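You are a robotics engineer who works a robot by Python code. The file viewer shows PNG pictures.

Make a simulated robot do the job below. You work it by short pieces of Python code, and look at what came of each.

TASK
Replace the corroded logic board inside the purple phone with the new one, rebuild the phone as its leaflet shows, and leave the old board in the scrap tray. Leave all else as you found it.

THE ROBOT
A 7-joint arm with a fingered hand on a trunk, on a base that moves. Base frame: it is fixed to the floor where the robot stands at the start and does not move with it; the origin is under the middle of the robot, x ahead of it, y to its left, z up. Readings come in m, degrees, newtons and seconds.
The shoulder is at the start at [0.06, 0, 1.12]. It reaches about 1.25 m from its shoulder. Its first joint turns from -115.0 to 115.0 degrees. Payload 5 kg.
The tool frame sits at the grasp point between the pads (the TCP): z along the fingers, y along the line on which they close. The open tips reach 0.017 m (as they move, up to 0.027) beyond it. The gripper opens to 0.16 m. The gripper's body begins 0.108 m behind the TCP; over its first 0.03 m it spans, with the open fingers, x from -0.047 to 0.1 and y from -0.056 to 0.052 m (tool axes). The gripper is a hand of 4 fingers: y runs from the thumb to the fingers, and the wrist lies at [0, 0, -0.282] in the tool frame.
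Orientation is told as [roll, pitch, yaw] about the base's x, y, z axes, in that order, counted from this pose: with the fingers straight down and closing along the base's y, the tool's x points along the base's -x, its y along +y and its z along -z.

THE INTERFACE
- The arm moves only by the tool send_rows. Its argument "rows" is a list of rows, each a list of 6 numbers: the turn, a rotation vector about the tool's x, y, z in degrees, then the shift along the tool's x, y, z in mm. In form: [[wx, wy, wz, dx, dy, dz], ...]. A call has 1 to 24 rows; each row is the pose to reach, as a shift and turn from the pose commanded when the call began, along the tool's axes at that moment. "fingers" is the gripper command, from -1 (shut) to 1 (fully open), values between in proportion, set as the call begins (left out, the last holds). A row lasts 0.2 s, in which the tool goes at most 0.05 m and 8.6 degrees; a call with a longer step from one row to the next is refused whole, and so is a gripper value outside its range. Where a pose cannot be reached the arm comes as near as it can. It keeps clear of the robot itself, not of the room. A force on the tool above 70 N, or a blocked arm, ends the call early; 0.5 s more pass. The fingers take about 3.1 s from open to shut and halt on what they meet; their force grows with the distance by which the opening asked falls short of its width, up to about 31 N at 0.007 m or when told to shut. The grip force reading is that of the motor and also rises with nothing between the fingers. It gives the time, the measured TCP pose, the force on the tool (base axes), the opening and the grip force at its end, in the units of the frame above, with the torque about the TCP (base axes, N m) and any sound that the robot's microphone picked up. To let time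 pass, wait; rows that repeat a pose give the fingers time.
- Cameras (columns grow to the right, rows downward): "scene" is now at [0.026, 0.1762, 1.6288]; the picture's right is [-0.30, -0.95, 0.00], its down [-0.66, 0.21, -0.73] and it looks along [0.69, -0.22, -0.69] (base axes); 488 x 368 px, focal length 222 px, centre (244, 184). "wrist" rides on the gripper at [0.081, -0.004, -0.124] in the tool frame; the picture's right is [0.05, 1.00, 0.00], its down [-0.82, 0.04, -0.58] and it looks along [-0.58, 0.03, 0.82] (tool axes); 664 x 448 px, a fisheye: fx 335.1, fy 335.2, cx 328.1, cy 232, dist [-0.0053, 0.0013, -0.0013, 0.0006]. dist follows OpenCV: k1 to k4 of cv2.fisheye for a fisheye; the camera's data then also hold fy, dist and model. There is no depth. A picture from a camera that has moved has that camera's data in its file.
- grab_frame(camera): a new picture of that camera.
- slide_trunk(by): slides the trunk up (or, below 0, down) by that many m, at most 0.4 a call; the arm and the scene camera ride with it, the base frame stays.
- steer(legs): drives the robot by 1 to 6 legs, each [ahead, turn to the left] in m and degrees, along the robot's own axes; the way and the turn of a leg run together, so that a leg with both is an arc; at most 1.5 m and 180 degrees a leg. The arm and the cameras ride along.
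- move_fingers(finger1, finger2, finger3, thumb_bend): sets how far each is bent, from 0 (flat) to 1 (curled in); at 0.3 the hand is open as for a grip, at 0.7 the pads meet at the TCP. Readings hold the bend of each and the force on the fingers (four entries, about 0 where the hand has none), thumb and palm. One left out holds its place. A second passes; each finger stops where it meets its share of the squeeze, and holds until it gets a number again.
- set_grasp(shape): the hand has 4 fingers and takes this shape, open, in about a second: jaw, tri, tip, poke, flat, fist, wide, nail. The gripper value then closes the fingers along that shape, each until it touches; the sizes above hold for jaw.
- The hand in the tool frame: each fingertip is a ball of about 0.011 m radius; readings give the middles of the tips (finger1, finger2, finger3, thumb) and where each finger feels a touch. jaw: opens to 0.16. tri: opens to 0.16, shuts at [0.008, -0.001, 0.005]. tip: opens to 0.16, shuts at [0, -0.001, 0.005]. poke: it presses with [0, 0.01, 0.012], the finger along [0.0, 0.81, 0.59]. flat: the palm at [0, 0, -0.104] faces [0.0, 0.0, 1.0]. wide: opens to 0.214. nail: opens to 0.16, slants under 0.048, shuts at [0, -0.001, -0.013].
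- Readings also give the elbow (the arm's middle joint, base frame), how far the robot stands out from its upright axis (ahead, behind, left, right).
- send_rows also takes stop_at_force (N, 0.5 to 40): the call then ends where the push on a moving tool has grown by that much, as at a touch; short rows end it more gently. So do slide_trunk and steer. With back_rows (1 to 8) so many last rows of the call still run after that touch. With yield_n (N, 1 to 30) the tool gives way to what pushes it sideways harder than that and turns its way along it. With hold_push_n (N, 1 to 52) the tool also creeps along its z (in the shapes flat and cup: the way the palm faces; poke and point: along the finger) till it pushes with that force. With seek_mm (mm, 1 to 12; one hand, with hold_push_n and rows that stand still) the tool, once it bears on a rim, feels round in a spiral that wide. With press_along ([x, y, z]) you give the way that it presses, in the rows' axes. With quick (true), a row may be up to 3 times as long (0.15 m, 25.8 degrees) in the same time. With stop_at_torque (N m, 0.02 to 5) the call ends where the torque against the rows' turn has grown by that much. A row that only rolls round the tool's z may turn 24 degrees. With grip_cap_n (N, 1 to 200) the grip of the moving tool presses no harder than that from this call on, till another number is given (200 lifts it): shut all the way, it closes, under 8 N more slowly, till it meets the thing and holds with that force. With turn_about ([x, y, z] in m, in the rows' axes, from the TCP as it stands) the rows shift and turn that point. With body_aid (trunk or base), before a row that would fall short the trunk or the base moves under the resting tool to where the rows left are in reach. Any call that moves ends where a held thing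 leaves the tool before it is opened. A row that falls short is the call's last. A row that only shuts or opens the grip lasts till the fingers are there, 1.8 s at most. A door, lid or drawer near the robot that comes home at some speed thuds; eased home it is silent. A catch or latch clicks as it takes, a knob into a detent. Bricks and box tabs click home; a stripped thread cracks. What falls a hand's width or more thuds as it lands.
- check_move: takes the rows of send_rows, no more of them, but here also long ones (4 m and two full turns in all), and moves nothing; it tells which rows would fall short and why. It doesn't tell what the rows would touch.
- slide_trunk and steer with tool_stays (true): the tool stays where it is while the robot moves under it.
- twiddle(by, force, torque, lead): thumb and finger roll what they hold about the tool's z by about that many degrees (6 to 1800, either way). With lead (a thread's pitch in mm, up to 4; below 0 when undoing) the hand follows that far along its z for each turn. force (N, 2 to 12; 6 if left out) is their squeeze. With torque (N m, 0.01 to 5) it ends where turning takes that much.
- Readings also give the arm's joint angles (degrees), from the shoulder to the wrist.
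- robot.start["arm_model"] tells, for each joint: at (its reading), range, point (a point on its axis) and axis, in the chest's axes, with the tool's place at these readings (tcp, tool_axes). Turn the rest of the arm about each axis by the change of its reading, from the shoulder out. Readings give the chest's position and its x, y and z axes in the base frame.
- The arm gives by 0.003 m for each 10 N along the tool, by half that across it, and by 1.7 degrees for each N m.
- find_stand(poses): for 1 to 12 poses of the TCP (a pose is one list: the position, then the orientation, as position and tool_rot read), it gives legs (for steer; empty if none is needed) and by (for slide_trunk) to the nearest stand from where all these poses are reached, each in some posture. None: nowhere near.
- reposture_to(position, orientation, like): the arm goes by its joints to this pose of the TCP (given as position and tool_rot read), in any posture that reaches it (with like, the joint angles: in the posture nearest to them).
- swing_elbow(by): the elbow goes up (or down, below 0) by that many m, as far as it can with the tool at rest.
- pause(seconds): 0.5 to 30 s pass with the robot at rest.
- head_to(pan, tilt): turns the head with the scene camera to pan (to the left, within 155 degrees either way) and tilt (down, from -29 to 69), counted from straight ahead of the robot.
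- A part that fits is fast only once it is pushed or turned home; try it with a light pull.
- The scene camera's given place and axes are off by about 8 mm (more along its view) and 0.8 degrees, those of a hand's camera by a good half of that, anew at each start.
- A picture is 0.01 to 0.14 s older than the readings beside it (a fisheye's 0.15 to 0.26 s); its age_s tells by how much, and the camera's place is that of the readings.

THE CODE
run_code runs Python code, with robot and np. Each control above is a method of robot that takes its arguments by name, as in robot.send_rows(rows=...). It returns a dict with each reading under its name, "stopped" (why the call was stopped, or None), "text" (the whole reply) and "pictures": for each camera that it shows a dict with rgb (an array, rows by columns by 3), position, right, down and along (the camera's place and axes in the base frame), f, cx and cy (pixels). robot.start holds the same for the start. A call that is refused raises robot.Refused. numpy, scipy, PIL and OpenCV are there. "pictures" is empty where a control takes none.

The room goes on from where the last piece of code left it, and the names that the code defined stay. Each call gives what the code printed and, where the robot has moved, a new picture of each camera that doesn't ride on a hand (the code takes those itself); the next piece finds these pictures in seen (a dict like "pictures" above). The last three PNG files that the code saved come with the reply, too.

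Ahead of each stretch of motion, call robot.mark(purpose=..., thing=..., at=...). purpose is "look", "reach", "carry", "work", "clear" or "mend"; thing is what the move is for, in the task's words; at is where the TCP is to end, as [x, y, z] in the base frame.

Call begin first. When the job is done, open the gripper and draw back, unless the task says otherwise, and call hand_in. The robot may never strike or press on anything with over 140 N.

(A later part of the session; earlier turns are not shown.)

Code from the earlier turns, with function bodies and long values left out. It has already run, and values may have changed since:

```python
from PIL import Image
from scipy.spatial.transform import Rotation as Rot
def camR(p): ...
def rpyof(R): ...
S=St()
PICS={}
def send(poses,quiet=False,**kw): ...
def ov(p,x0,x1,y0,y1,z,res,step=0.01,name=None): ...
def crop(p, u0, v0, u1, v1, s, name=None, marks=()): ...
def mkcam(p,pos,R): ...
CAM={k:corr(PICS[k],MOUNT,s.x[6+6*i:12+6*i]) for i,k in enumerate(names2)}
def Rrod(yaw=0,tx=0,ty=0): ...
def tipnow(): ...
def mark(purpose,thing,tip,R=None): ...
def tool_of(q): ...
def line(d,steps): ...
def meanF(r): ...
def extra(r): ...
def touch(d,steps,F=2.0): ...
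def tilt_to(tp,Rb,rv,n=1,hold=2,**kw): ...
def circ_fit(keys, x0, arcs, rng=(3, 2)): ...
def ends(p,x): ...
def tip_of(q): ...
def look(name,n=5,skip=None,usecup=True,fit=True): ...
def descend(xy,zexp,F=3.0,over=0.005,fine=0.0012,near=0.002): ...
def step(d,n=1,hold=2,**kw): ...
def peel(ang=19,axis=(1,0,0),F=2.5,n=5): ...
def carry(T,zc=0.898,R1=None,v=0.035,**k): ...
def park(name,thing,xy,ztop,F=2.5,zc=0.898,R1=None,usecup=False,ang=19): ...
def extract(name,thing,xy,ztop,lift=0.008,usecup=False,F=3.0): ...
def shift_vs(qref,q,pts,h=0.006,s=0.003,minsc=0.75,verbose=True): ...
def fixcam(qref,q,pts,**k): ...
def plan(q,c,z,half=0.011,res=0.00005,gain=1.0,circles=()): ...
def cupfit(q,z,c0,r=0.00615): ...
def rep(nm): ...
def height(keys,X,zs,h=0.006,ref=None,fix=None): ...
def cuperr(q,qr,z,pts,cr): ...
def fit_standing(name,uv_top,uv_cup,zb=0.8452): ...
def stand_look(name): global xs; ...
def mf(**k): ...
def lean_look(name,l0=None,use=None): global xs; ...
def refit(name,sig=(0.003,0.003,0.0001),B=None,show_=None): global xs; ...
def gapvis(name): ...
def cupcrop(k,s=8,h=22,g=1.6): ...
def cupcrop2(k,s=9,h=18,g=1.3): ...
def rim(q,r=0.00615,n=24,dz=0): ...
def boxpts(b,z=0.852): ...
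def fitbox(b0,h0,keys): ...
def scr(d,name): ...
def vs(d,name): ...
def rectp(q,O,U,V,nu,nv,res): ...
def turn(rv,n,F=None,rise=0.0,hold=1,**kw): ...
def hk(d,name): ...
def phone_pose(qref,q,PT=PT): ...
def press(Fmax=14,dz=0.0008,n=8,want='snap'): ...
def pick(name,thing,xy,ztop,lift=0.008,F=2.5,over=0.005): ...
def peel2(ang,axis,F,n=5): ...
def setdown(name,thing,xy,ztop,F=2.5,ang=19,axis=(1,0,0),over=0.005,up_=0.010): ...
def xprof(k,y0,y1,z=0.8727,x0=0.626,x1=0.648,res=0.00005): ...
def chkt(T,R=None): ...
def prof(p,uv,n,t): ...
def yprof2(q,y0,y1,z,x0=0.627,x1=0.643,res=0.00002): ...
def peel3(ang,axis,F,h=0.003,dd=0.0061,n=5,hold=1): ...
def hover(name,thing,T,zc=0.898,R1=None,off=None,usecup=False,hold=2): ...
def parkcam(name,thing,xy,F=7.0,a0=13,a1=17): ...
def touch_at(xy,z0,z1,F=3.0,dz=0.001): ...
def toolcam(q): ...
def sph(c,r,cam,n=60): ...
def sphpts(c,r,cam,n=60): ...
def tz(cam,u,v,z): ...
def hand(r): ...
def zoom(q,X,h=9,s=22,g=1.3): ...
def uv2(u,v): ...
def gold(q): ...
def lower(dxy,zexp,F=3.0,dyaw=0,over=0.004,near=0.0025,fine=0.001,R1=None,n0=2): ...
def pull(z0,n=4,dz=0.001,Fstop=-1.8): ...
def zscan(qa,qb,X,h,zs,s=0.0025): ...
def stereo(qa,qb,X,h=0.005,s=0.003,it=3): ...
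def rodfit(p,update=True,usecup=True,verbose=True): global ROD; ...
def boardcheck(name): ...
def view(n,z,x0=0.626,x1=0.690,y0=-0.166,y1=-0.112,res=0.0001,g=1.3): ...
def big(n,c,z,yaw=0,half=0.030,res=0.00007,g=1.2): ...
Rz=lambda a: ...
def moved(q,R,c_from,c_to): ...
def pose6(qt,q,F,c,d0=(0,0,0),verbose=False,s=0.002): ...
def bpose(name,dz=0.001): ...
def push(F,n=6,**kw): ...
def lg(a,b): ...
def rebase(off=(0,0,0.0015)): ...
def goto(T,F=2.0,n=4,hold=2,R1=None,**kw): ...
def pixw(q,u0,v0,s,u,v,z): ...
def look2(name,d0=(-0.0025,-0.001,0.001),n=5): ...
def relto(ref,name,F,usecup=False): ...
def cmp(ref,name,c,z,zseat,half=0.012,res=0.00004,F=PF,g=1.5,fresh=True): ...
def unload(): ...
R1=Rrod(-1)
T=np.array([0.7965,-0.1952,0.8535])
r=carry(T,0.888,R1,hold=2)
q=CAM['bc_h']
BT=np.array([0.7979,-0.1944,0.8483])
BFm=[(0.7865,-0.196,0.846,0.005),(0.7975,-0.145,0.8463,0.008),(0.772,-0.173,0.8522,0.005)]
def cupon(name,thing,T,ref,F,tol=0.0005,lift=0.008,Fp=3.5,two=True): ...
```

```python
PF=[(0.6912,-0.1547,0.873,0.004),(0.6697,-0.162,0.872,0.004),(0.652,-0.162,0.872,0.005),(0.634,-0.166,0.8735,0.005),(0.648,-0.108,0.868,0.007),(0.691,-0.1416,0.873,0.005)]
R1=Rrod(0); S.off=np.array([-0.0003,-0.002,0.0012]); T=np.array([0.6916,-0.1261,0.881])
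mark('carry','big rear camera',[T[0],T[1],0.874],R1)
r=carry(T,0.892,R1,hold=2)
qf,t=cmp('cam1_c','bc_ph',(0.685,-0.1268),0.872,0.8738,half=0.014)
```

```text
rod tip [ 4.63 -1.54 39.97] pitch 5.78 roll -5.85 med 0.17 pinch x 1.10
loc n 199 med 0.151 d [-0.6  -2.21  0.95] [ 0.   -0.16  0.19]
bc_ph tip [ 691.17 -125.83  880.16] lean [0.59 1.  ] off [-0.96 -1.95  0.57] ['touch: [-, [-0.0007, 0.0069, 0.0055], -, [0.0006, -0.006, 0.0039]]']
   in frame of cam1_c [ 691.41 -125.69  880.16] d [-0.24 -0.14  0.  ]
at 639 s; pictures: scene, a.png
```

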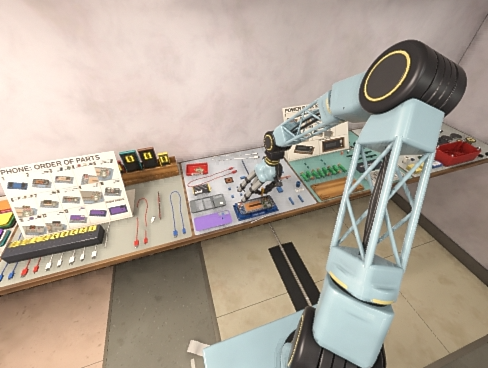

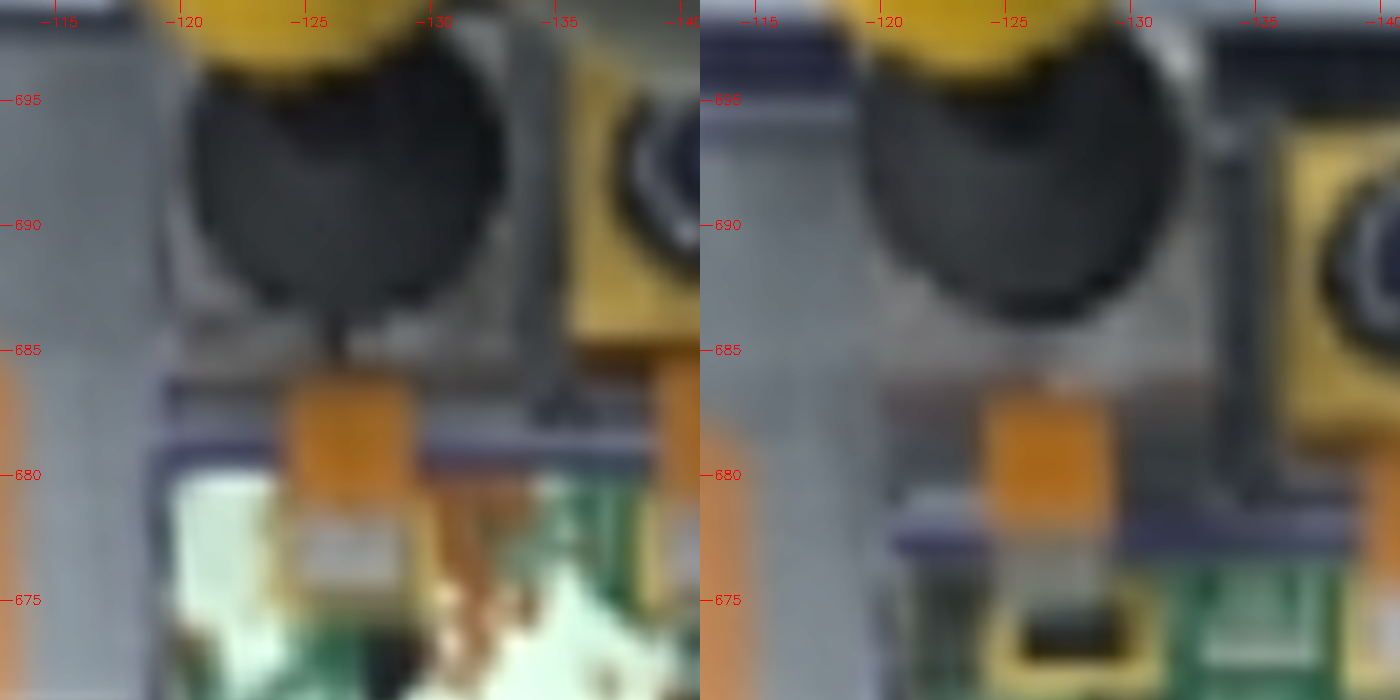

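```python
r=lower((0.0006,-0.0001),0.8738,F=2.5,near=0.003,dyaw=-0.7)
qf,t=cmp('cam1_c','bc_p',(0.685,-0.1268),0.872,0.8738,half=0.014)
```

```text
lower: stopped in row 8:  of 9 tip [ 692.7 -124.   873.7] F [-1.3, -0.8, 0.7] 31.3 []
rod tip [ 5.19 -1.76 39.92] pitch 6.70 roll -6.15 med 0.21 pinch x 1.10
loc n 205 med 0.192 d [ 0.27 -2.43  1.58] [-0.03 -0.13  0.32]
bc_p tip [ 692.21 -126.07  875.86] lean [-0.44  0.79] off [ 0.04 -1.86  2.14] ['touch: [-, [0.0003, 0.0073, 0.0047], -, [0.0001, -0.006, 0.0039]]']
   in frame of cam1_c [ 692.12 -126.01  875.86] d [ 0.08 -0.05  0.  ]
at 641 s; pictures: scene, a.png
```

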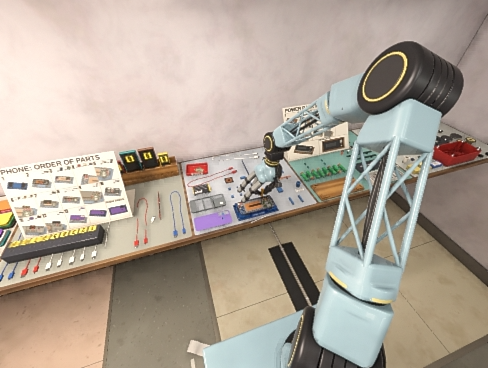

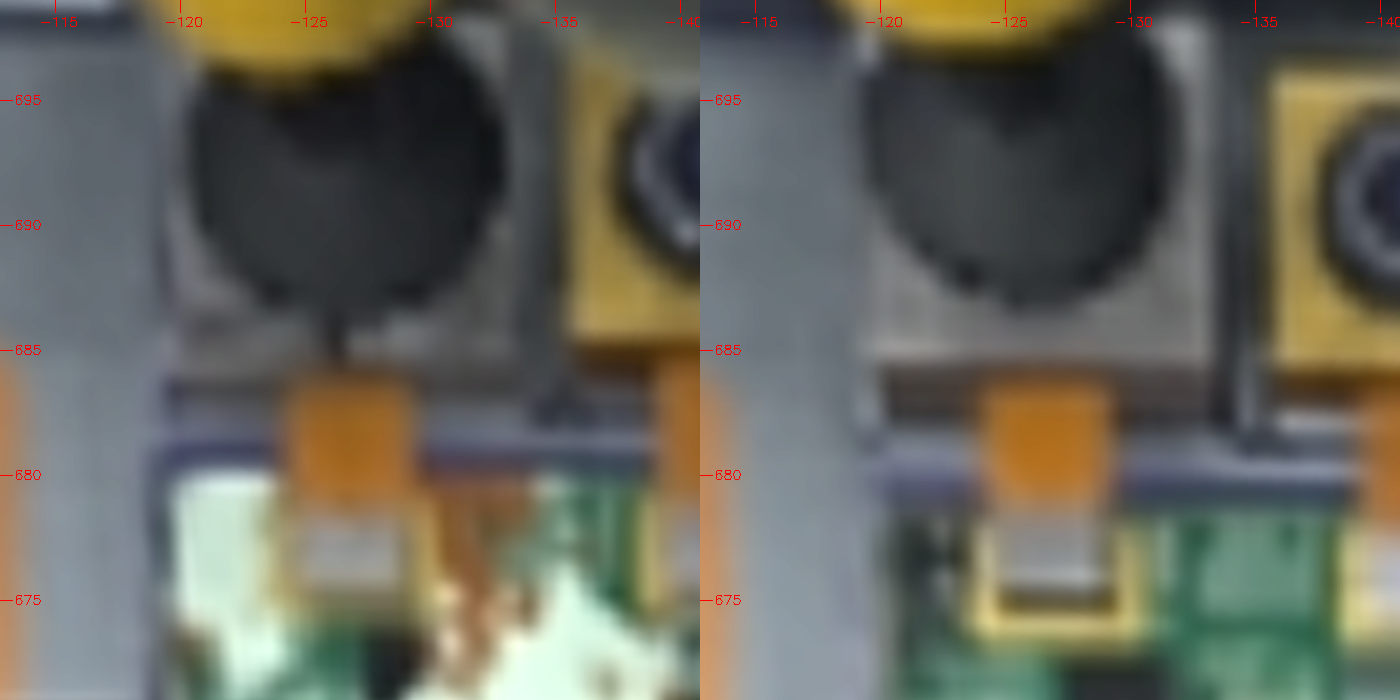

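```python
def nudge(d,down=0.005,F=2.5,up_=0.0008):
    t0=tipnow(); d=np.array([d[0],d[1],0.])
    pts=[t0+d*0.6+[0,0,up_],t0+d+[0,0,up_]]+[t0+d+[0,0,up_-0.001*i] for i in range(1,int(round((down+up_)/0.001))+1)]
    r=send([(t-S.R@S.tip,S.R) for t in pts],quiet=True,stop_at_force=F)
    if r['stopped']: S.p[:2]=(pts[-1]-S.R@S.tip)[:2]
    print('nudge:',r['stopped'] and r['stopped'][:18],'of',len(pts),r['force'],[e for e in extra(r) if 'heard' in e]); return r
r=nudge((-0.0006,-0.0005))
qf,t=cmp('cam1_c','bc_p2',(0.685,-0.1268),0.872,0.8738,half=0.014)
```

```text
nudge: stopped in row 7:  of 8 [-0.3, 0.1, 1.4] []
rod tip [ 4.77 -1.64 39.87] pitch 6.02 roll -6.04 med 0.17 pinch x 1.10
loc n 206 med 0.152 d [ 0.01 -1.64  1.77] [-0.   -0.21  0.31]
bc_p2 tip [ 691.9  -125.84  874.13] lean [0.28 0.87] off [-0.08 -1.25  1.71] ['touch: [-, [-0.0004, 0.0073, 0.005], -, [0.0006, -0.006, 0.0043]]']
   in frame of cam1_c [ 691.9  -125.88  874.13] d [0.01 0.03 0.  ]
at 642 s; pictures: scene, a.png
```

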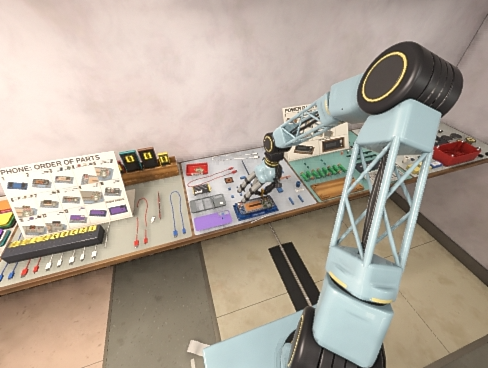

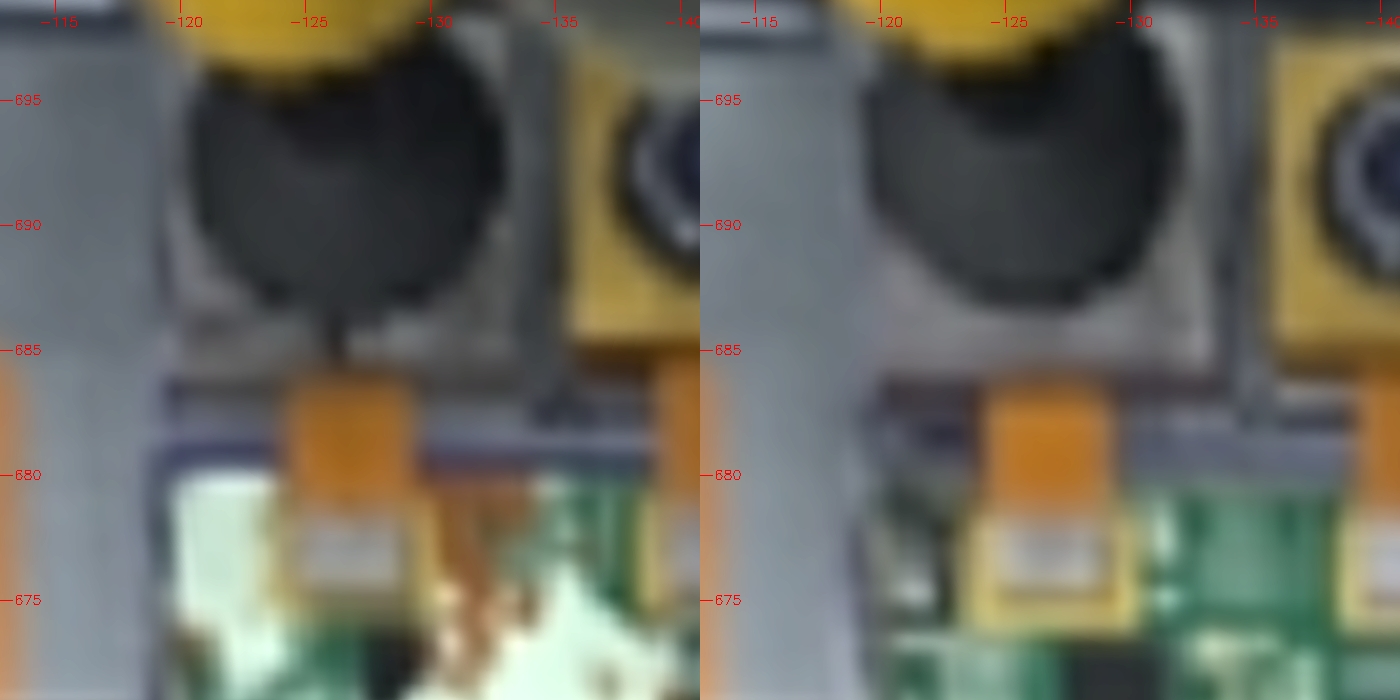

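```python
mark('work','big rear camera',[0.689,-0.126,0.875])
r=peel3(20,(0,-1,0),5.0,h=0.0,dd=0.006,n=5,hold=1)
q=look('bc_q',usecup=False)
Image.fromarray(np.clip(crop(q,295,230,385,320,8)*1.5,0,255).astype(np.uint8)).save('a.png')
if any('snap' in e for e in extra(r)):
    unload()
    print(CAM['bat_c']['tipw'],CAM['bat_p']['tipw'],rpyof(tool_of(CAM['bat_c'])[1]),rpyof(tool_of(CAM['bat_p'])[1]))
    R1=Rrod(0); S.off=np.array([-0.001,0.0,0.0012]); T=CAM['bat_p']['tipw']+[0.0005,0.0004,0.006]
    mark('reach','battery',T,R1)
    r=carry(T,0.892,R1,hold=2); print(extra(r))
    q=look('bt_h',usecup=False)
    Image.fromarray(np.clip(np.hstack([ov(CAM[n],0.815,0.90,0.07,0.19,0.8565,0.00015,0.01) for n in ['bat_p','bt_h']])*1.4,0,255).astype(np.uint8)).save('b.png')
```

```text
peel: tip [ 692.6 -124.4  872.2] F [-2.5, -0.3, 7.2] Tq [0.02, 0.0, 0.0] grip 31.1 ['heard: pop, snap']
rod tip [ 6.02 -1.76 39.22] pitch 8.23 roll -6.34 med 0.11 pinch x 1.10
loc n 167 med 0.115 d [ 0.65 -2.37  2.9 ] [-0.13  0.    0.21]
bc_q tip [ 691.16 -126.    875.66] lean [17.84  0.46] off [-0.02 -1.47  3.47] ['touch: [-, [-0.0007, 0.0072, 0.0047], -, [0.0, -0.0065, 0.0043]]']
[ 0.6675 -0.0759  0.8725] [0.8638 0.1312 0.8565] [ 6.3039 -5.0161  0.0325] [ 5.8846 -5.3345 -0.0753]
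[]
rod tip [ 4.87 -1.36 39.88] pitch 6.20 roll -5.28 med 0.12 pinch x 1.10
loc n 120 med 0.159 d [-3.54 -3.06  2.94] [-0.03 -0.08  0.14]
bt_h tip [864.37 130.7  865.37] lean [2.22 1.1 ] off [-2.12 -1.36  4.48] ['touch: [-, [0.0, 0.0072, 0.0057], -, [0.0001, -0.0057, 0.004]]']
at 647 s; pictures: scene, a.png, b.png
```

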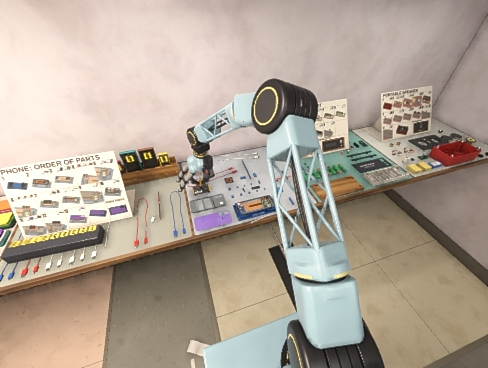

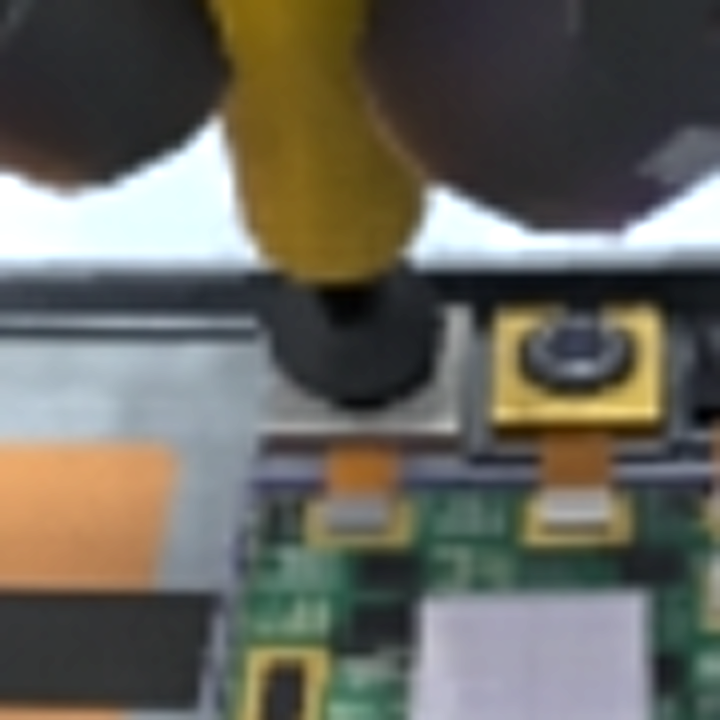

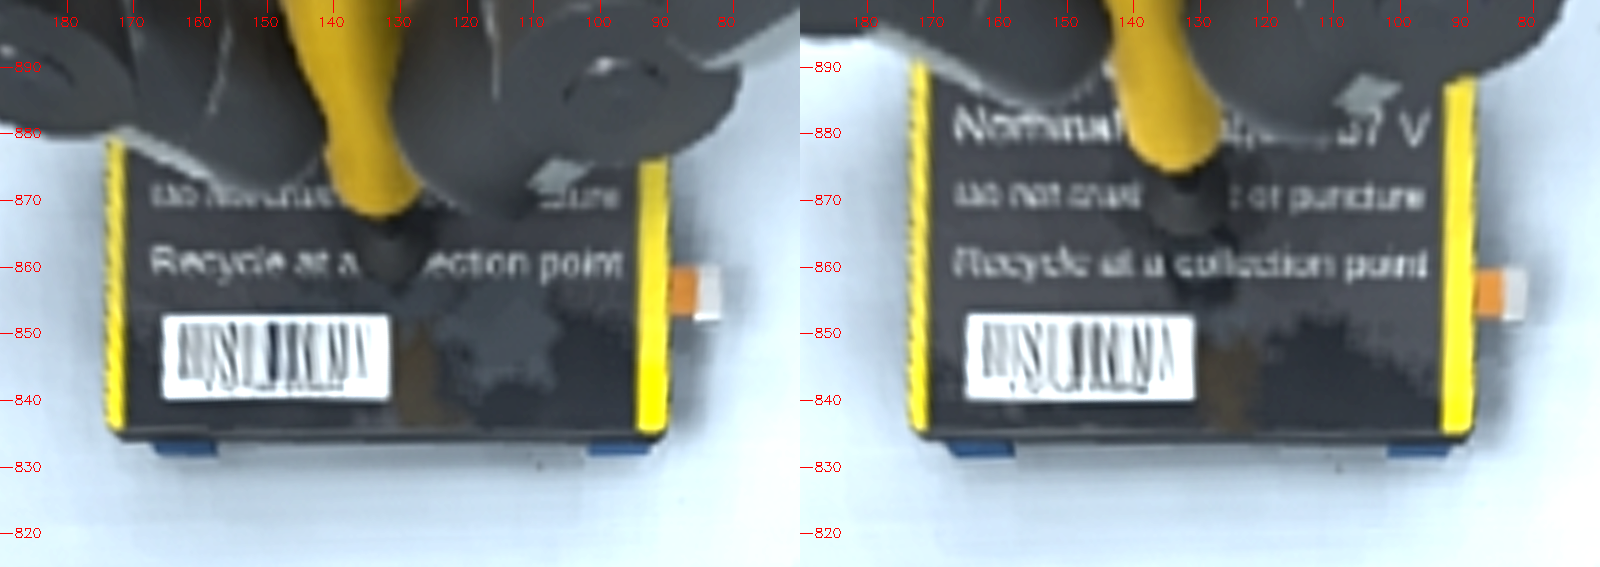

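```python
print(repr(S.log[-2][2]['text'][-200:]))
FR=[(0.652,-0.162,0.872,0.005),(0.634,-0.166,0.8735,0.005),(0.648,-0.108,0.868,0.007),(0.636,-0.112,0.870,0.005),(0.6665,-0.112,0.868,0.006)]
BD=[(0.645,-0.143,0.8706,0.009),(0.660,-0.1235,0.870,0.005),(0.650,-0.1235,0.870,0.005),(0.6353,-0.1218,0.870,0.003),(0.6627,-0.139,0.8706,0.008),(0.6697,-0.162,0.872,0.004),(0.6697,-0.153,0.871,0.003),(0.677,-0.1416,0.871,0.003),(0.677,-0.154,0.871,0.003)]
for a_,b_ in [('y_q','bc_q'),('bc_p2','bc_q'),('y_p','y_q')]:
    print(a_,b_); d=shift_vs(CAM[a_],CAM[b_],FR,verbose=False); print(' frame',np.round(d*1000,2))
    shift_vs(CAM[a_],mkcam(CAM[b_],CAM[b_]['position']-d,camR(CAM[b_])),BD)
```

```text
'nds out: [0.719, 0.31, 0.35, 0.35]\nchest position: [-0.0005, 0.003, 1.1221]\nchest axes: [[1.0, -0.0001, 0.0005], [0.0001, 1.0, 0.0], [-0.0005, 0.0, 1.0]]\nhead pan, tilt: [-17.7, 43.5]\nheard: pop, snap'
y_q bc_q
 frame [-0.03 -0.14  0.  ]
    [ 645.  -143.   870.6] [-0.03 -0.  ] 0.96
    [ 660.  -123.5  870. ] [-0.15  0.02] 0.91
    [ 650.  -123.5  870. ] [-0.06 -0.  ] 0.89
    [ 635.3 -121.8  870. ] [-0.16  0.12] 0.82
    [ 662.7 -139.   870.6] [ 0.25 -0.01] 0.96
    [ 669.7 -162.   872. ] [0.07 0.03] 0.98
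    [ 669.7 -153.   871. ] [-0.11 -0.06] 0.98
    [ 677.  -141.6  871. ] [ 0.43 -0.19] 0.82
    [ 677. -154.  871.] [ 0.26 -0.06] 0.89
bc_p2 bc_q
 frame [ 0.17 -0.05  0.  ]
    [ 645.  -143.   870.6] [-0.16  0.  ] 0.75
    [ 660.  -123.5  870. ] [ 0.05 -0.14] 0.85
    [ 650.  -123.5  870. ] [-0.08 -0.07] 0.83
    [ 635.3 -121.8  870. ] [0.21 0.  ] 0.69
    [ 662.7 -139.   870.6] [0.22 0.03] 0.89
    [ 669.7 -162.   872. ] [0.06 0.01] 0.95
    [ 669.7 -153.   871. ] [ 0.07 -0.07] 0.92
    [ 677.  -141.6  871. ] [-0.33 -0.07] 0.77
    [ 677. -154.  871.] [ 0.03 -0.1 ] 0.85
y_p y_q
 frame [-0.04  0.39  0.  ]
    [ 645.  -143.   870.6] [ 0.06 -0.08] 0.83
    [ 660.  -123.5  870. ] [ 0.16 -0.11] 0.86
    [ 650.  -123.5  870. ] [ 0.12 -0.08] 0.86
    [ 635.3 -121.8  870. ] [ 0.56 -0.12] 0.64
    [ 662.7 -139.   870.6] [-0.08 -0.02] 0.88
    [ 669.7 -162.   872. ] [-0.13 -0.07] 0.95
    [ 669.7 -153.   871. ] [ 0.25 -0.15] 0.91
    [ 677.  -141.6  871. ] [-0.37 -0.17] 0.71
    [ 677. -154.  871.] [ 0.17 -0.08] 0.88
at 647 s; pictures: none, as the robot has not moved
```

```python
rebase()
def rimpress(P,F=4.0,lean=12,thing='',zc=0.885,first=True,over=0.004,off=None):
    """press on the point P with the low rim of the leaning cup"""
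    R1=Rrod(0,lean,0); T=np.array(P)+[0,0.0061*np.cos(np.radians(lean)),0.0061*np.sin(np.radians(lean))]
    if off is not None: S.off=np.array(off,float)
    mark('work' if not first else 'mend',thing,T,R1)
    r=carry(T+[0,0,0.004],zc,R1,hold=0)
    r=lower((0,0),T[2],F=F,near=0.002,n0=1,over=over); return r
r=rimpress((0.660,-0.139,0.8706),F=5.0,thing='new logic board',zc=0.892,off=(-0.0003,-0.002,0.0015),over=0.006)
q=look('pt1',usecup=False)
r=rimpress((0.691,-0.1268,0.8740),F=5.0,thing='big rear camera',zc=0.880,over=0.005)
q=look('pt2',usecup=False)
Image.fromarray(np.clip(np.hstack([crop(CAM[n],295,230,385,320,8) for n in ['pt1','pt2']])*1.4,0,255).astype(np.uint8)).save('a.png')
lg(len(S.log)-4,len(S.log))
```

```text
lower: stopped in row 5:  of 9 tip [ 660.3 -131.   870.2] F [0.4, -0.4, 1.6] 30.8 ['heard: snap']
rod tip [ 4.91 -1.27 39.73] pitch 6.29 roll -5.07 med 0.11 pinch x 1.10
loc n 171 med 0.155 d [ 1.15 -0.55  0.42] [-0.08 -0.03  0.08]
pt1 tip [ 660.84 -132.01  872.58] lean [-0.08 12.16] off [ 0.6  -1.02  2.18] ['touch: [-, [0.0002, 0.0069, 0.0052], -, [0.0, -0.0049, 0.0039]]']
lower: stopped in row 5:  of 8 tip [ 690.4 -119.8  873.5] F [-0.4, -0.5, 1.1] 30.9 []
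rod tip [ 4.84 -1.28 39.65] pitch 6.19 roll -5.16 med 0.12 pinch x 1.10
loc n 161 med 0.165 d [ 0.78 -0.61  1.52] [-0.   -0.06  0.04]
pt2 tip [ 690.41 -121.25  875.99] lean [ 0.05 12.09] off [-0.06 -1.4   2.46] ['touch: [-, [0.0002, 0.0074, 0.0049], -, [0.0005, -0.0065, 0.0037]]']
407 650.5 [ 661.6 -143.7  910.4] [17. -6. -1.] [-0.7, -0.3, 0.1] 0.0089 []  {}
408 651.9 [ 660.9 -141.9  909. ] [17. -6. -2.] [0.4, -0.4, 1.6] 0.0089 ['snap'] STOP {'stop_at_force': 5.0}
409 653.0 [ 690.3 -130.2  915.8] [17. -6. -2.] [0.7, -0.5, 0.1] 0.0091 []  {}
410 654.6 [ 691.2 -131.3  912.1] [17. -6. -2.] [-0.4, -0.5, 1.1] 0.0091 [] STOP {'stop_at_force': 5.0}
at 655 s; pictures: scene, a.png
```

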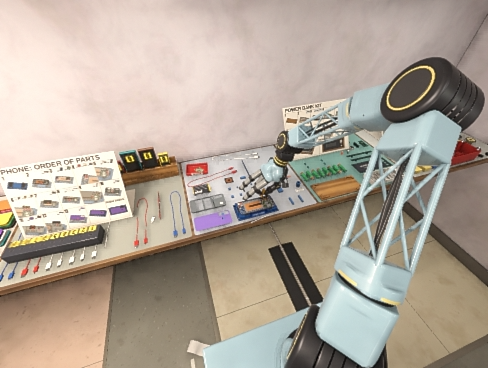

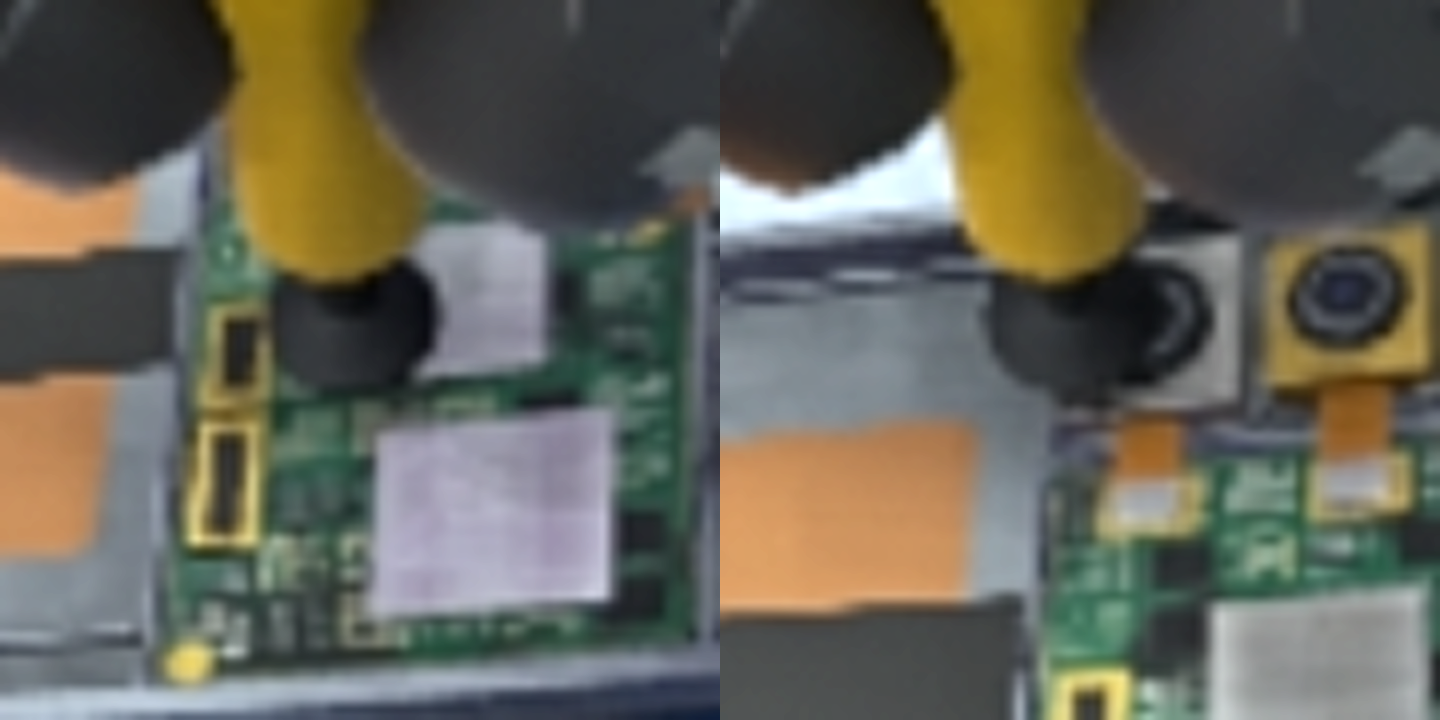

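```python
def sounds(a=0):
    for i in range(a,len(S.log)):
        t=S.log[i][2]['text']
        if 'heard' in t: print(i,S.log[i][2]['clock'],[e for e in t.split('\n') if e.startswith('heard')])
sounds(323)
rebase()
BTF=[(0.846,0.148,0.8565,0.008),(0.860,0.150,0.8565,0.007),(0.860,0.105,0.8565,0.007),(0.856,0.087,0.856,0.005)]
R1=Rrod(0); S.off=np.array([-0.002,-0.0012,0.0022]); T=CAM['bat_p']['tipw']+[0.0005,0.0004,0.005]
mark('reach','battery',T,R1)
r=carry(T,0.892,R1,hold=2); print(extra(r))
t=relto('bat_p','bt_h2',BTF)
```

```text
353 545.9 ['heard: snap']
376 589.6 ['heard: snap']
384 606.3 ['heard: snap']
397 631.0 ['heard: snap']
405 644.1 ['heard: pop, snap']
408 651.9 ['heard: snap']
[]
rod tip [ 4.58 -1.14 39.67] pitch 5.76 roll -4.76 med 0.13 pinch x 1.10
loc n 44 med 0.141 d [-3.52 -0.    1.78] [-0.04 -0.03  0.02]
bt_h2 tip [863.97 135.14 862.92] lean [0.33 0.51] off [-2.55  2.19  3.56] ['touch: [-, [-0.001, 0.0071, 0.0049], -, [-0.0004, -0.0058, 0.0043]]']
   in frame of bat_p [864.03 132.47 862.92]
at 658 s; pictures: scene
```

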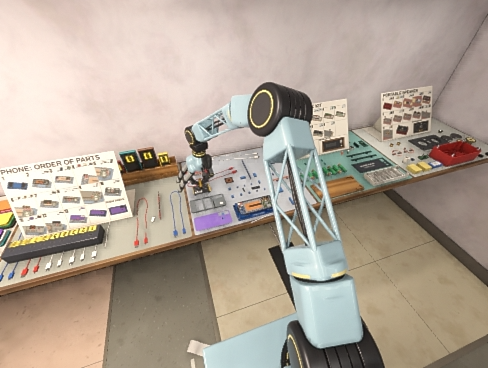

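```python
t=cupon('bt','battery',np.array([0.8643,0.1316,0.8565]),'bat_p',BTF,two=False,Fp=3.0)
Image.fromarray(np.clip(np.hstack([crop(CAM[n],250,220,440,330,3) for n in ['bt_c','bt_o','bat_o']])*1.4,0,255).astype(np.uint8)).save('a.png')
```

```text
lower: stopped in row 4:  of 8 tip [866.8 132.1 855.2] F [-0.4, -0.9, 1.5] 30.5 []
rod tip [ 4.89 -1.05 39.54] pitch 6.30 roll -4.74 med 0.13 pinch x 1.10
loc n 112 med 0.171 d [-2.34 -3.39  1.84] [-0.02 -0.26  0.18]
bt_c tip [864.12 130.76 857.72] lean [-0.02  0.58] off [-2.35 -1.41  2.39] ['touch: [-, [0.0001, 0.007, 0.0052], -, [-0.0004, -0.0067, 0.0035]]']
   in frame of bat_p [864.17 131.4  857.72]
[-1.0, -0.4, -0.2] []
rod tip [ 6.26 -1.36 38.17] pitch 8.92 roll -5.40 med 0.15 pinch x 1.10
loc n 115 med 0.161 d [-2.47 -3.36  3.07] [-0.01 -0.11  0.12]
bt_o tip [862.3  130.01 866.06] lean [-2.68 -0.03] off [-2.66 -1.73  1.55] ['touch: [-, [0.0, 0.007, 0.0053], -, [-0.0001, -0.0057, 0.0037]]']
at 660 s; pictures: scene, a.png
```

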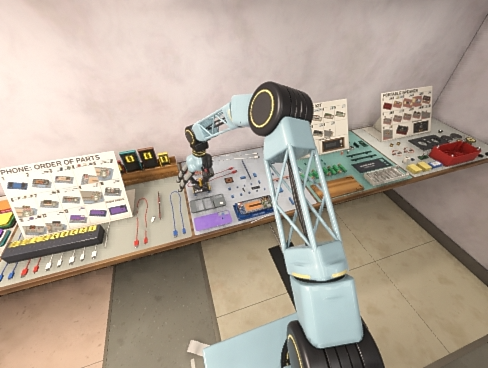

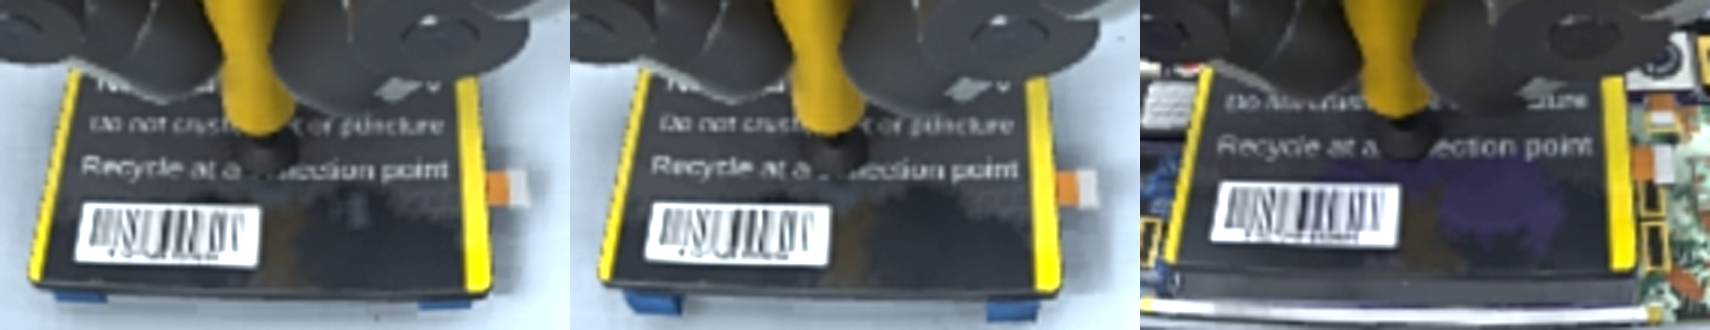

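```python
ROD=PICS['bt_c']['rod'].copy(); p=dict(PICS['bt_o']); x=rodfit(p,update=False,usecup=False)
if abs(np.degrees(x[3]-ROD[3]))>1.5: S.tip=CAM['bt_c']['tip'].copy(); S.ax=CAM['bt_c']['ax'].copy()
else: rodfit(p,usecup=False)
qb=CAM['bat_c']
FBT=[(x_,y_,0.8725,0.004) for x_,y_ in [(0.6445,-0.0425),(0.6565,-0.0425),(0.6445,-0.0755),(0.6565,-0.0755),(0.650,-0.059),(0.664,-0.046),(0.664,-0.060),(0.664,-0.092),(0.664,-0.106),(0.641,-0.114)]]+[(0.660,-0.1205,0.872,0.003)]
FRB=[(0.652,-0.162,0.872,0.005),(0.634,-0.166,0.8735,0.005),(0.6697,-0.162,0.872,0.004),(0.650,-0.02,0.870,0.006),(0.633,-0.010,0.8735,0.005),(0.6245,-0.03,0.87,0.006),(0.6912,-0.1547,0.873,0.004)]
def ppose(ref,name,F,c,FR,dz,fresh=True,verbose=False,d0=(0,0)):
    q=look(name,usecup=False) if fresh else CAM[name]; d=shift_vs(CAM[ref],q,FR,verbose=verbose,minsc=0.7); qf=mkcam(q,q['position']-d,camR(q))
    if dz is None: dz=q['tipw'][2]-CAM[ref]['tipw'][2]
    x,e,k=pose6(CAM[ref],qf,F,c,(d0[0],d0[1],dz),verbose=verbose,s=0.003); print(name,'part',np.round(x[:3]*1000,2),np.round(np.degrees(x[3:]),2),'res',round(e,2),k,'frame',np.round(d*1000,2),'tip dz',round(dz*1000,2)); return x
R1=Rrod(0); S.off=np.array([-0.0003,-0.002,0.0012]); T=np.array([0.6679,-0.0757,0.8825])
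mark('carry','battery',[T[0],T[1],0.8725],R1)
r=carry(T,0.895,R1,hold=2,v=0.03)
x=ppose('bat_c','bt_ph',FBT,(0.6675,-0.0759,0.8725),FRB,None,verbose=True)
Image.fromarray(np.clip(np.hstack([crop(CAM[n],230,220,440,350,4) for n in ['bt_ph','bat_o']])*1.4,0,255).astype(np.uint8)).save('a.png')
```

```text
rod tip [ 6.26 -1.36 38.17] pitch 8.92 roll -5.40 med 0.15 pinch x 1.10
rod tip [ 4.67 -1.05 39.42] pitch 5.95 roll -4.58 med 0.11 pinch x 1.10
loc n 204 med 0.139 d [-1.39 -1.91  1.2 ] [ 0.   -0.15  0.3 ]
bt_ph tip [668.86 -76.38 882.76] lean [0.4  0.43] off [ 0.45 -2.66  1.31] ['touch: [-, [0.0001, 0.0059, 0.0042], -, [0.0004, -0.0061, 0.0033]]']
    [ 652. -162.  872.] [ 0.   -0.07] 0.97
    [ 634.  -166.   873.5] [ 0.06 -0.01] 0.98
    [ 669.7 -162.   872. ] [0.07 0.03] 0.98
    [650. -20. 870.] [ 0.14 -0.04] 0.94
    [633.  -10.  873.5] [0.14 0.04] 0.98
    [624.5 -30.  870. ] [ 0.26 -0.04] 0.96
    [ 691.2 -154.7  873. ] [-0.02 -0.13] 0.91
   [644.5 -42.5 872.5] [ 0.02 -0.01] 0.99
   [656.5 -42.5 872.5] [-0.29  0.12] 0.99
   [644.5 -75.5 872.5] [-0.06 -0.03] 0.99
   [656.5 -75.5 872.5] [0.12 0.07] 0.99
   [650.  -59.  872.5] [0.1  0.03] 0.88
   [664.  -46.  872.5] [-0.01 -0.22] 0.85
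   [664.  -60.  872.5] [ 0.03 -0.04] 0.92
   [664.  -92.  872.5] [-0.41  1.56] 0.82
   [ 664.  -106.   872.5] [-0.27  0.62] 0.86
   [ 641.  -114.   872.5] [-0.33 -0.  ] 0.98
   [ 660.  -120.5  872. ] [0.06 0.  ] 0.98
bt_ph part [ 0.62 -1.06  9.  ] [-0.35  1.25 -0.37] res 0.11 11 frame [ 0.07 -0.04  0.  ] tip dz 10.29
at 664 s; pictures: scene, a.png
```

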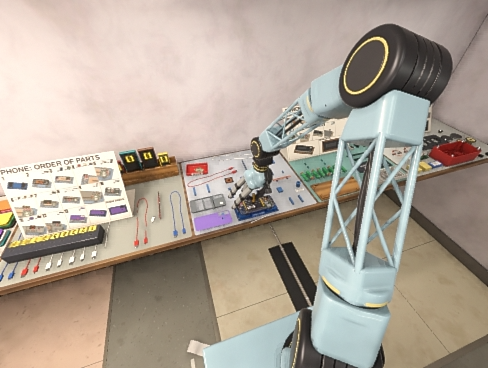

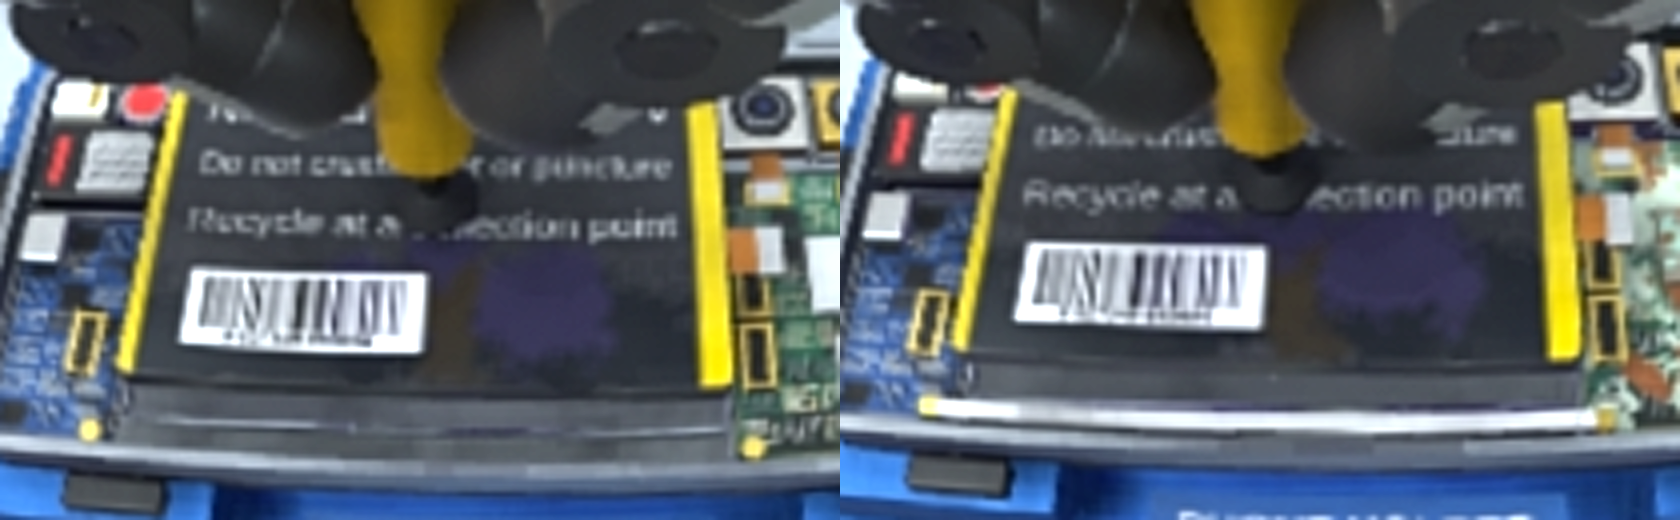

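```python
def approach(x,dz,rot=(1,1,1),n=3,hold=2,F=2.5):
    """undo the measured offset x of the held part and bring it to dz above its seat"""
    t0=tipnow(); Rc=Rot.from_rotvec(-x[3:]*np.array(rot)).as_matrix(); d=np.r_[-x[:2],dz-x[2]]; rv=Rot.from_matrix(Rc).as_rotvec(); R0_=S.R.copy(); ps_=[]
    for i in range(1,n+1):
        f_=i/n; g=min(1,f_*1.5); R=Rot.from_rotvec(rv*g).as_matrix()@R0_; ps_.append((t0+np.r_[d[:2]*g,d[2]*f_]-R@S.tip,R))
    r=send(ps_+[ps_[-1]]*hold,quiet=True,stop_at_force=F)
    if r['stopped']: S.R=ps_[-1][1]; S.p[:2]=ps_[-1][0][:2]
    print('approach',r['stopped'] and r['stopped'][:18],r['force'],[e for e in extra(r) if 'heard' in e]); return r
r=approach(x,0.0042,rot=(0.7,0.7,1))
x=ppose('bat_c','bt_ph2',FBT,(0.6675,-0.0759,0.8725),FRB,0.0042)
```

```text
approach None [-0.4, -0.3, 0.2] []
rod tip [ 4.73 -1.17 39.37] pitch 6.06 roll -4.71 med 0.13 pinch x 1.10
loc n 202 med 0.131 d [-0.16 -2.    1.03] [-0.   -0.19  0.26]
bt_ph2 tip [668.11 -74.57 877.47] lean [1.13 0.51] off [ 0.39 -1.8   0.79] ['touch: [-, [-0.0007, 0.0063, 0.0056], -, [0.0003, -0.0064, 0.0039]]']
bt_ph2 part [-0.12  0.8   3.58] [0.27 0.53 0.11] res 0.15 11 frame [ 0.11 -0.    0.  ] tip dz 4.2
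at 665 s; pictures: scene
```

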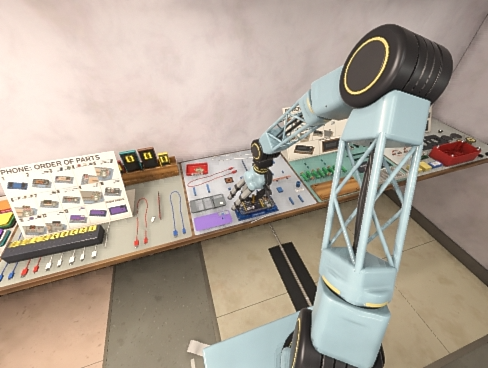

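```python
mark('work','battery',[0.668,-0.0755,0.8725])
r=lower((0.0001,-0.0007),0.8738,F=2.5,near=0.002,n0=2,over=0.005)
x=ppose('bat_c','bt_p',FBT,(0.6675,-0.0759,0.8725),FRB,0.001)
Image.fromarray(np.clip(np.hstack([crop(CAM[n],230,220,440,350,4) for n in ['bt_p','bat_c']])*1.4,0,255).astype(np.uint8)).save('a.png')
```

```text
lower: stopped in row 6:  of 9 tip [667.8 -73.5 873.2] F [1.1, -0.5, 0.3] 31.2 []
rod tip [ 4.27 -1.14 39.28] pitch 5.30 roll -4.74 med 0.20 pinch x 1.10
loc n 210 med 0.121 d [-0.64 -1.93 -0.08] [-0.09 -0.15  0.31]
bt_p tip [667.91 -75.32 874.6 ] lean [1.94 0.47] off [-0.36 -1.87  1.25] ['touch: [-, [-0.0013, 0.0068, 0.0045], -, [0.0005, -0.0057, 0.0045]]']
bt_p part [-0.18  0.28  0.78] [0.29 0.25 0.24] res 0.09 11 frame [ 0.   -0.21  0.  ] tip dz 1.0
at 667 s; pictures: scene, a.png
```

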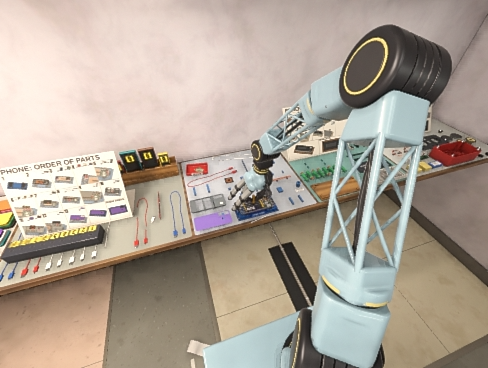

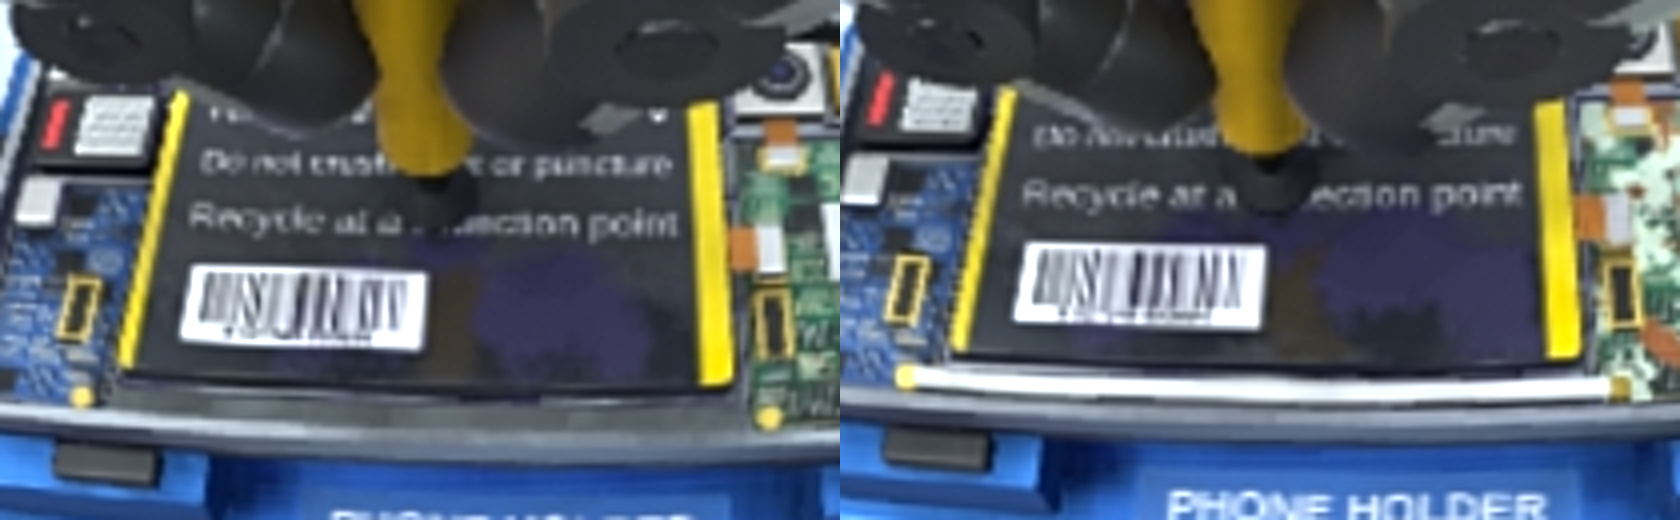

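```python
r=peel2(19,(1,0,0),3.5)
x=ppose('bat_c','bt_q',FBT,(0.6675,-0.0759,0.8725),FRB,0.0005)
Image.fromarray(np.clip(crop(CAM['bt_q'],230,220,440,370,5)*1.4,0,255).astype(np.uint8)).save('a.png')
```

```text
peel: tip [668.7 -72.5 872.8] F [0.0, -2.3, 5.2] Tq [-0.09, -0.01, 0.02] grip 31.5 ['heard: snap']
rod tip [ 4.57 -0.34 39.02] pitch 5.85 roll -3.84 med 0.11 pinch x 1.10
loc n 190 med 0.146 d [-0.67 -2.05  1.95] [-0.16 -0.46  0.15]
bt_q tip [667.95 -75.27 875.52] lean [ 1.57 19.75] off [-0.38 -3.39  2.16] ['touch: [-, [-0.0018, 0.0076, 0.0052], -, [-0.0015, -0.0053, 0.0042]]']
bt_q part [ 0.09  0.13 -0.1 ] [ 0.32 -0.08 -0.  ] res 0.04 11 frame [ 0.1  -0.02  0.  ] tip dz 0.5
at 668 s; pictures: scene, a.png
```

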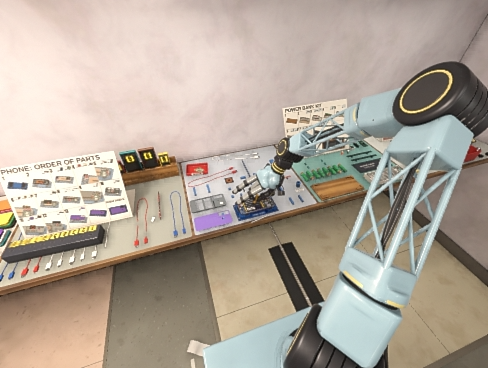

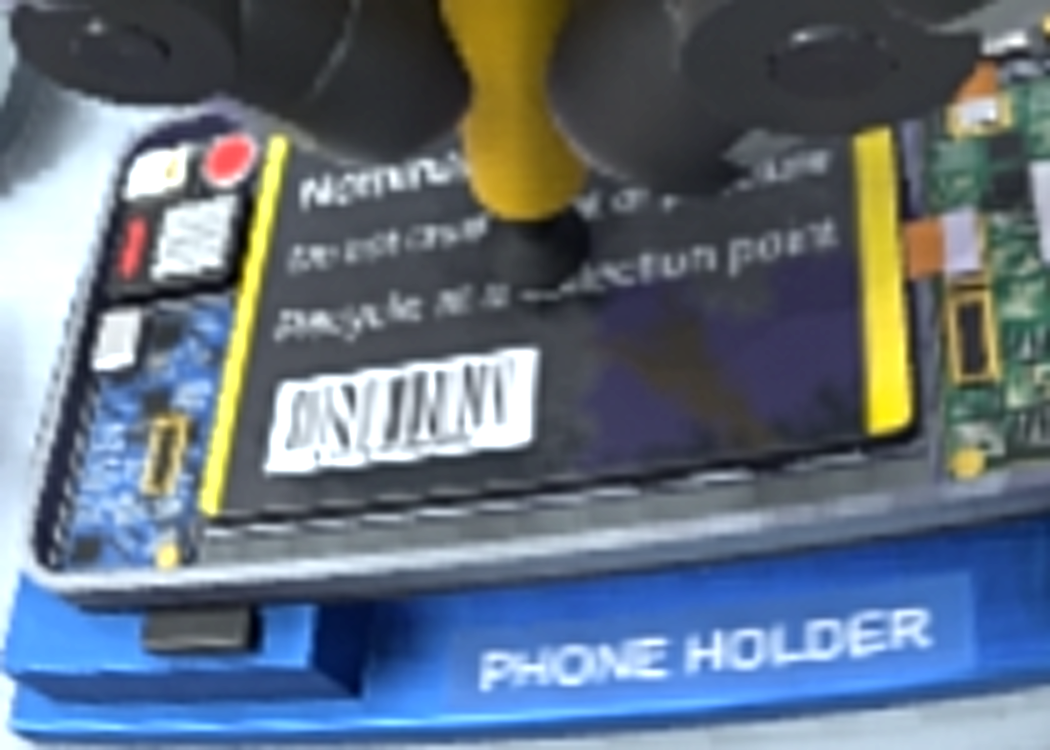

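```python
for a_,b_ in [('bt_p','bt_q'),('bt_p','g_h2'),('bt_p','g_ph'),('bt_p','nb_h'),('bt_p','bc_q'),('bt_p','g_h')]:
    for nm,X0,h in [('front',(0.610,-0.134,0.8455),0.003),('rear',(0.5947,-0.039,0.8445),0.003)]:
        try:
            X,res_,sc=stereo(CAM[a_],CAM[b_],X0,h); print(nm,a_,b_,np.round(X*1000,2),round(res_*1000,2),round(float(sc),2))
        except Exception as e: print(e)
Image.fromarray(np.vstack([np.clip(ov(CAM[n],0.585,0.640,-0.27,-0.02,0.8445,0.00015,0.01)*1.1,0,255).astype(np.uint8) for n in ['bt_p','nb_h','g_ph']])).save('a.png')
Image.fromarray(np.vstack([np.clip(ov(CAM[n],0.625,0.648,-0.132,-0.018,0.8715,0.00007,0.005)*1.2,0,255).astype(np.uint8) for n in ['bat_c','bt_p','e1','f11']])).save('b.png')
```

```text
front bt_p bt_q [ 607.1  -132.07  853.92] 0.29 0.57
rear bt_p bt_q [594.61 -39.97 847.28] 0.11 0.96
front bt_p g_h2 [ 610.63 -133.97  844.98] 0.16 0.68
rear bt_p g_h2 [594.69 -39.34 845.02] 0.05 0.64
front bt_p g_ph [ 611.38 -134.07  843.25] 0.24 0.33
rear bt_p g_ph [595.41 -38.85 845.25] 0.31 0.69
front bt_p nb_h [ 610.2  -133.85  846.17] 0.1 0.75
rear bt_p nb_h [595.47 -39.4  845.78] 0.31 0.96
front bt_p bc_q [ 607.65 -132.25  848.9 ] 0.64 0.67
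rear bt_p bc_q [594.36 -39.65 846.16] 0.05 0.96
front bt_p g_h [ 610.4 -133.   846.6] 0.34 0.82
rear bt_p g_h [590.02 -42.66 843.31] 2.02 -1.0
at 668 s; pictures: a.png, b.png
```

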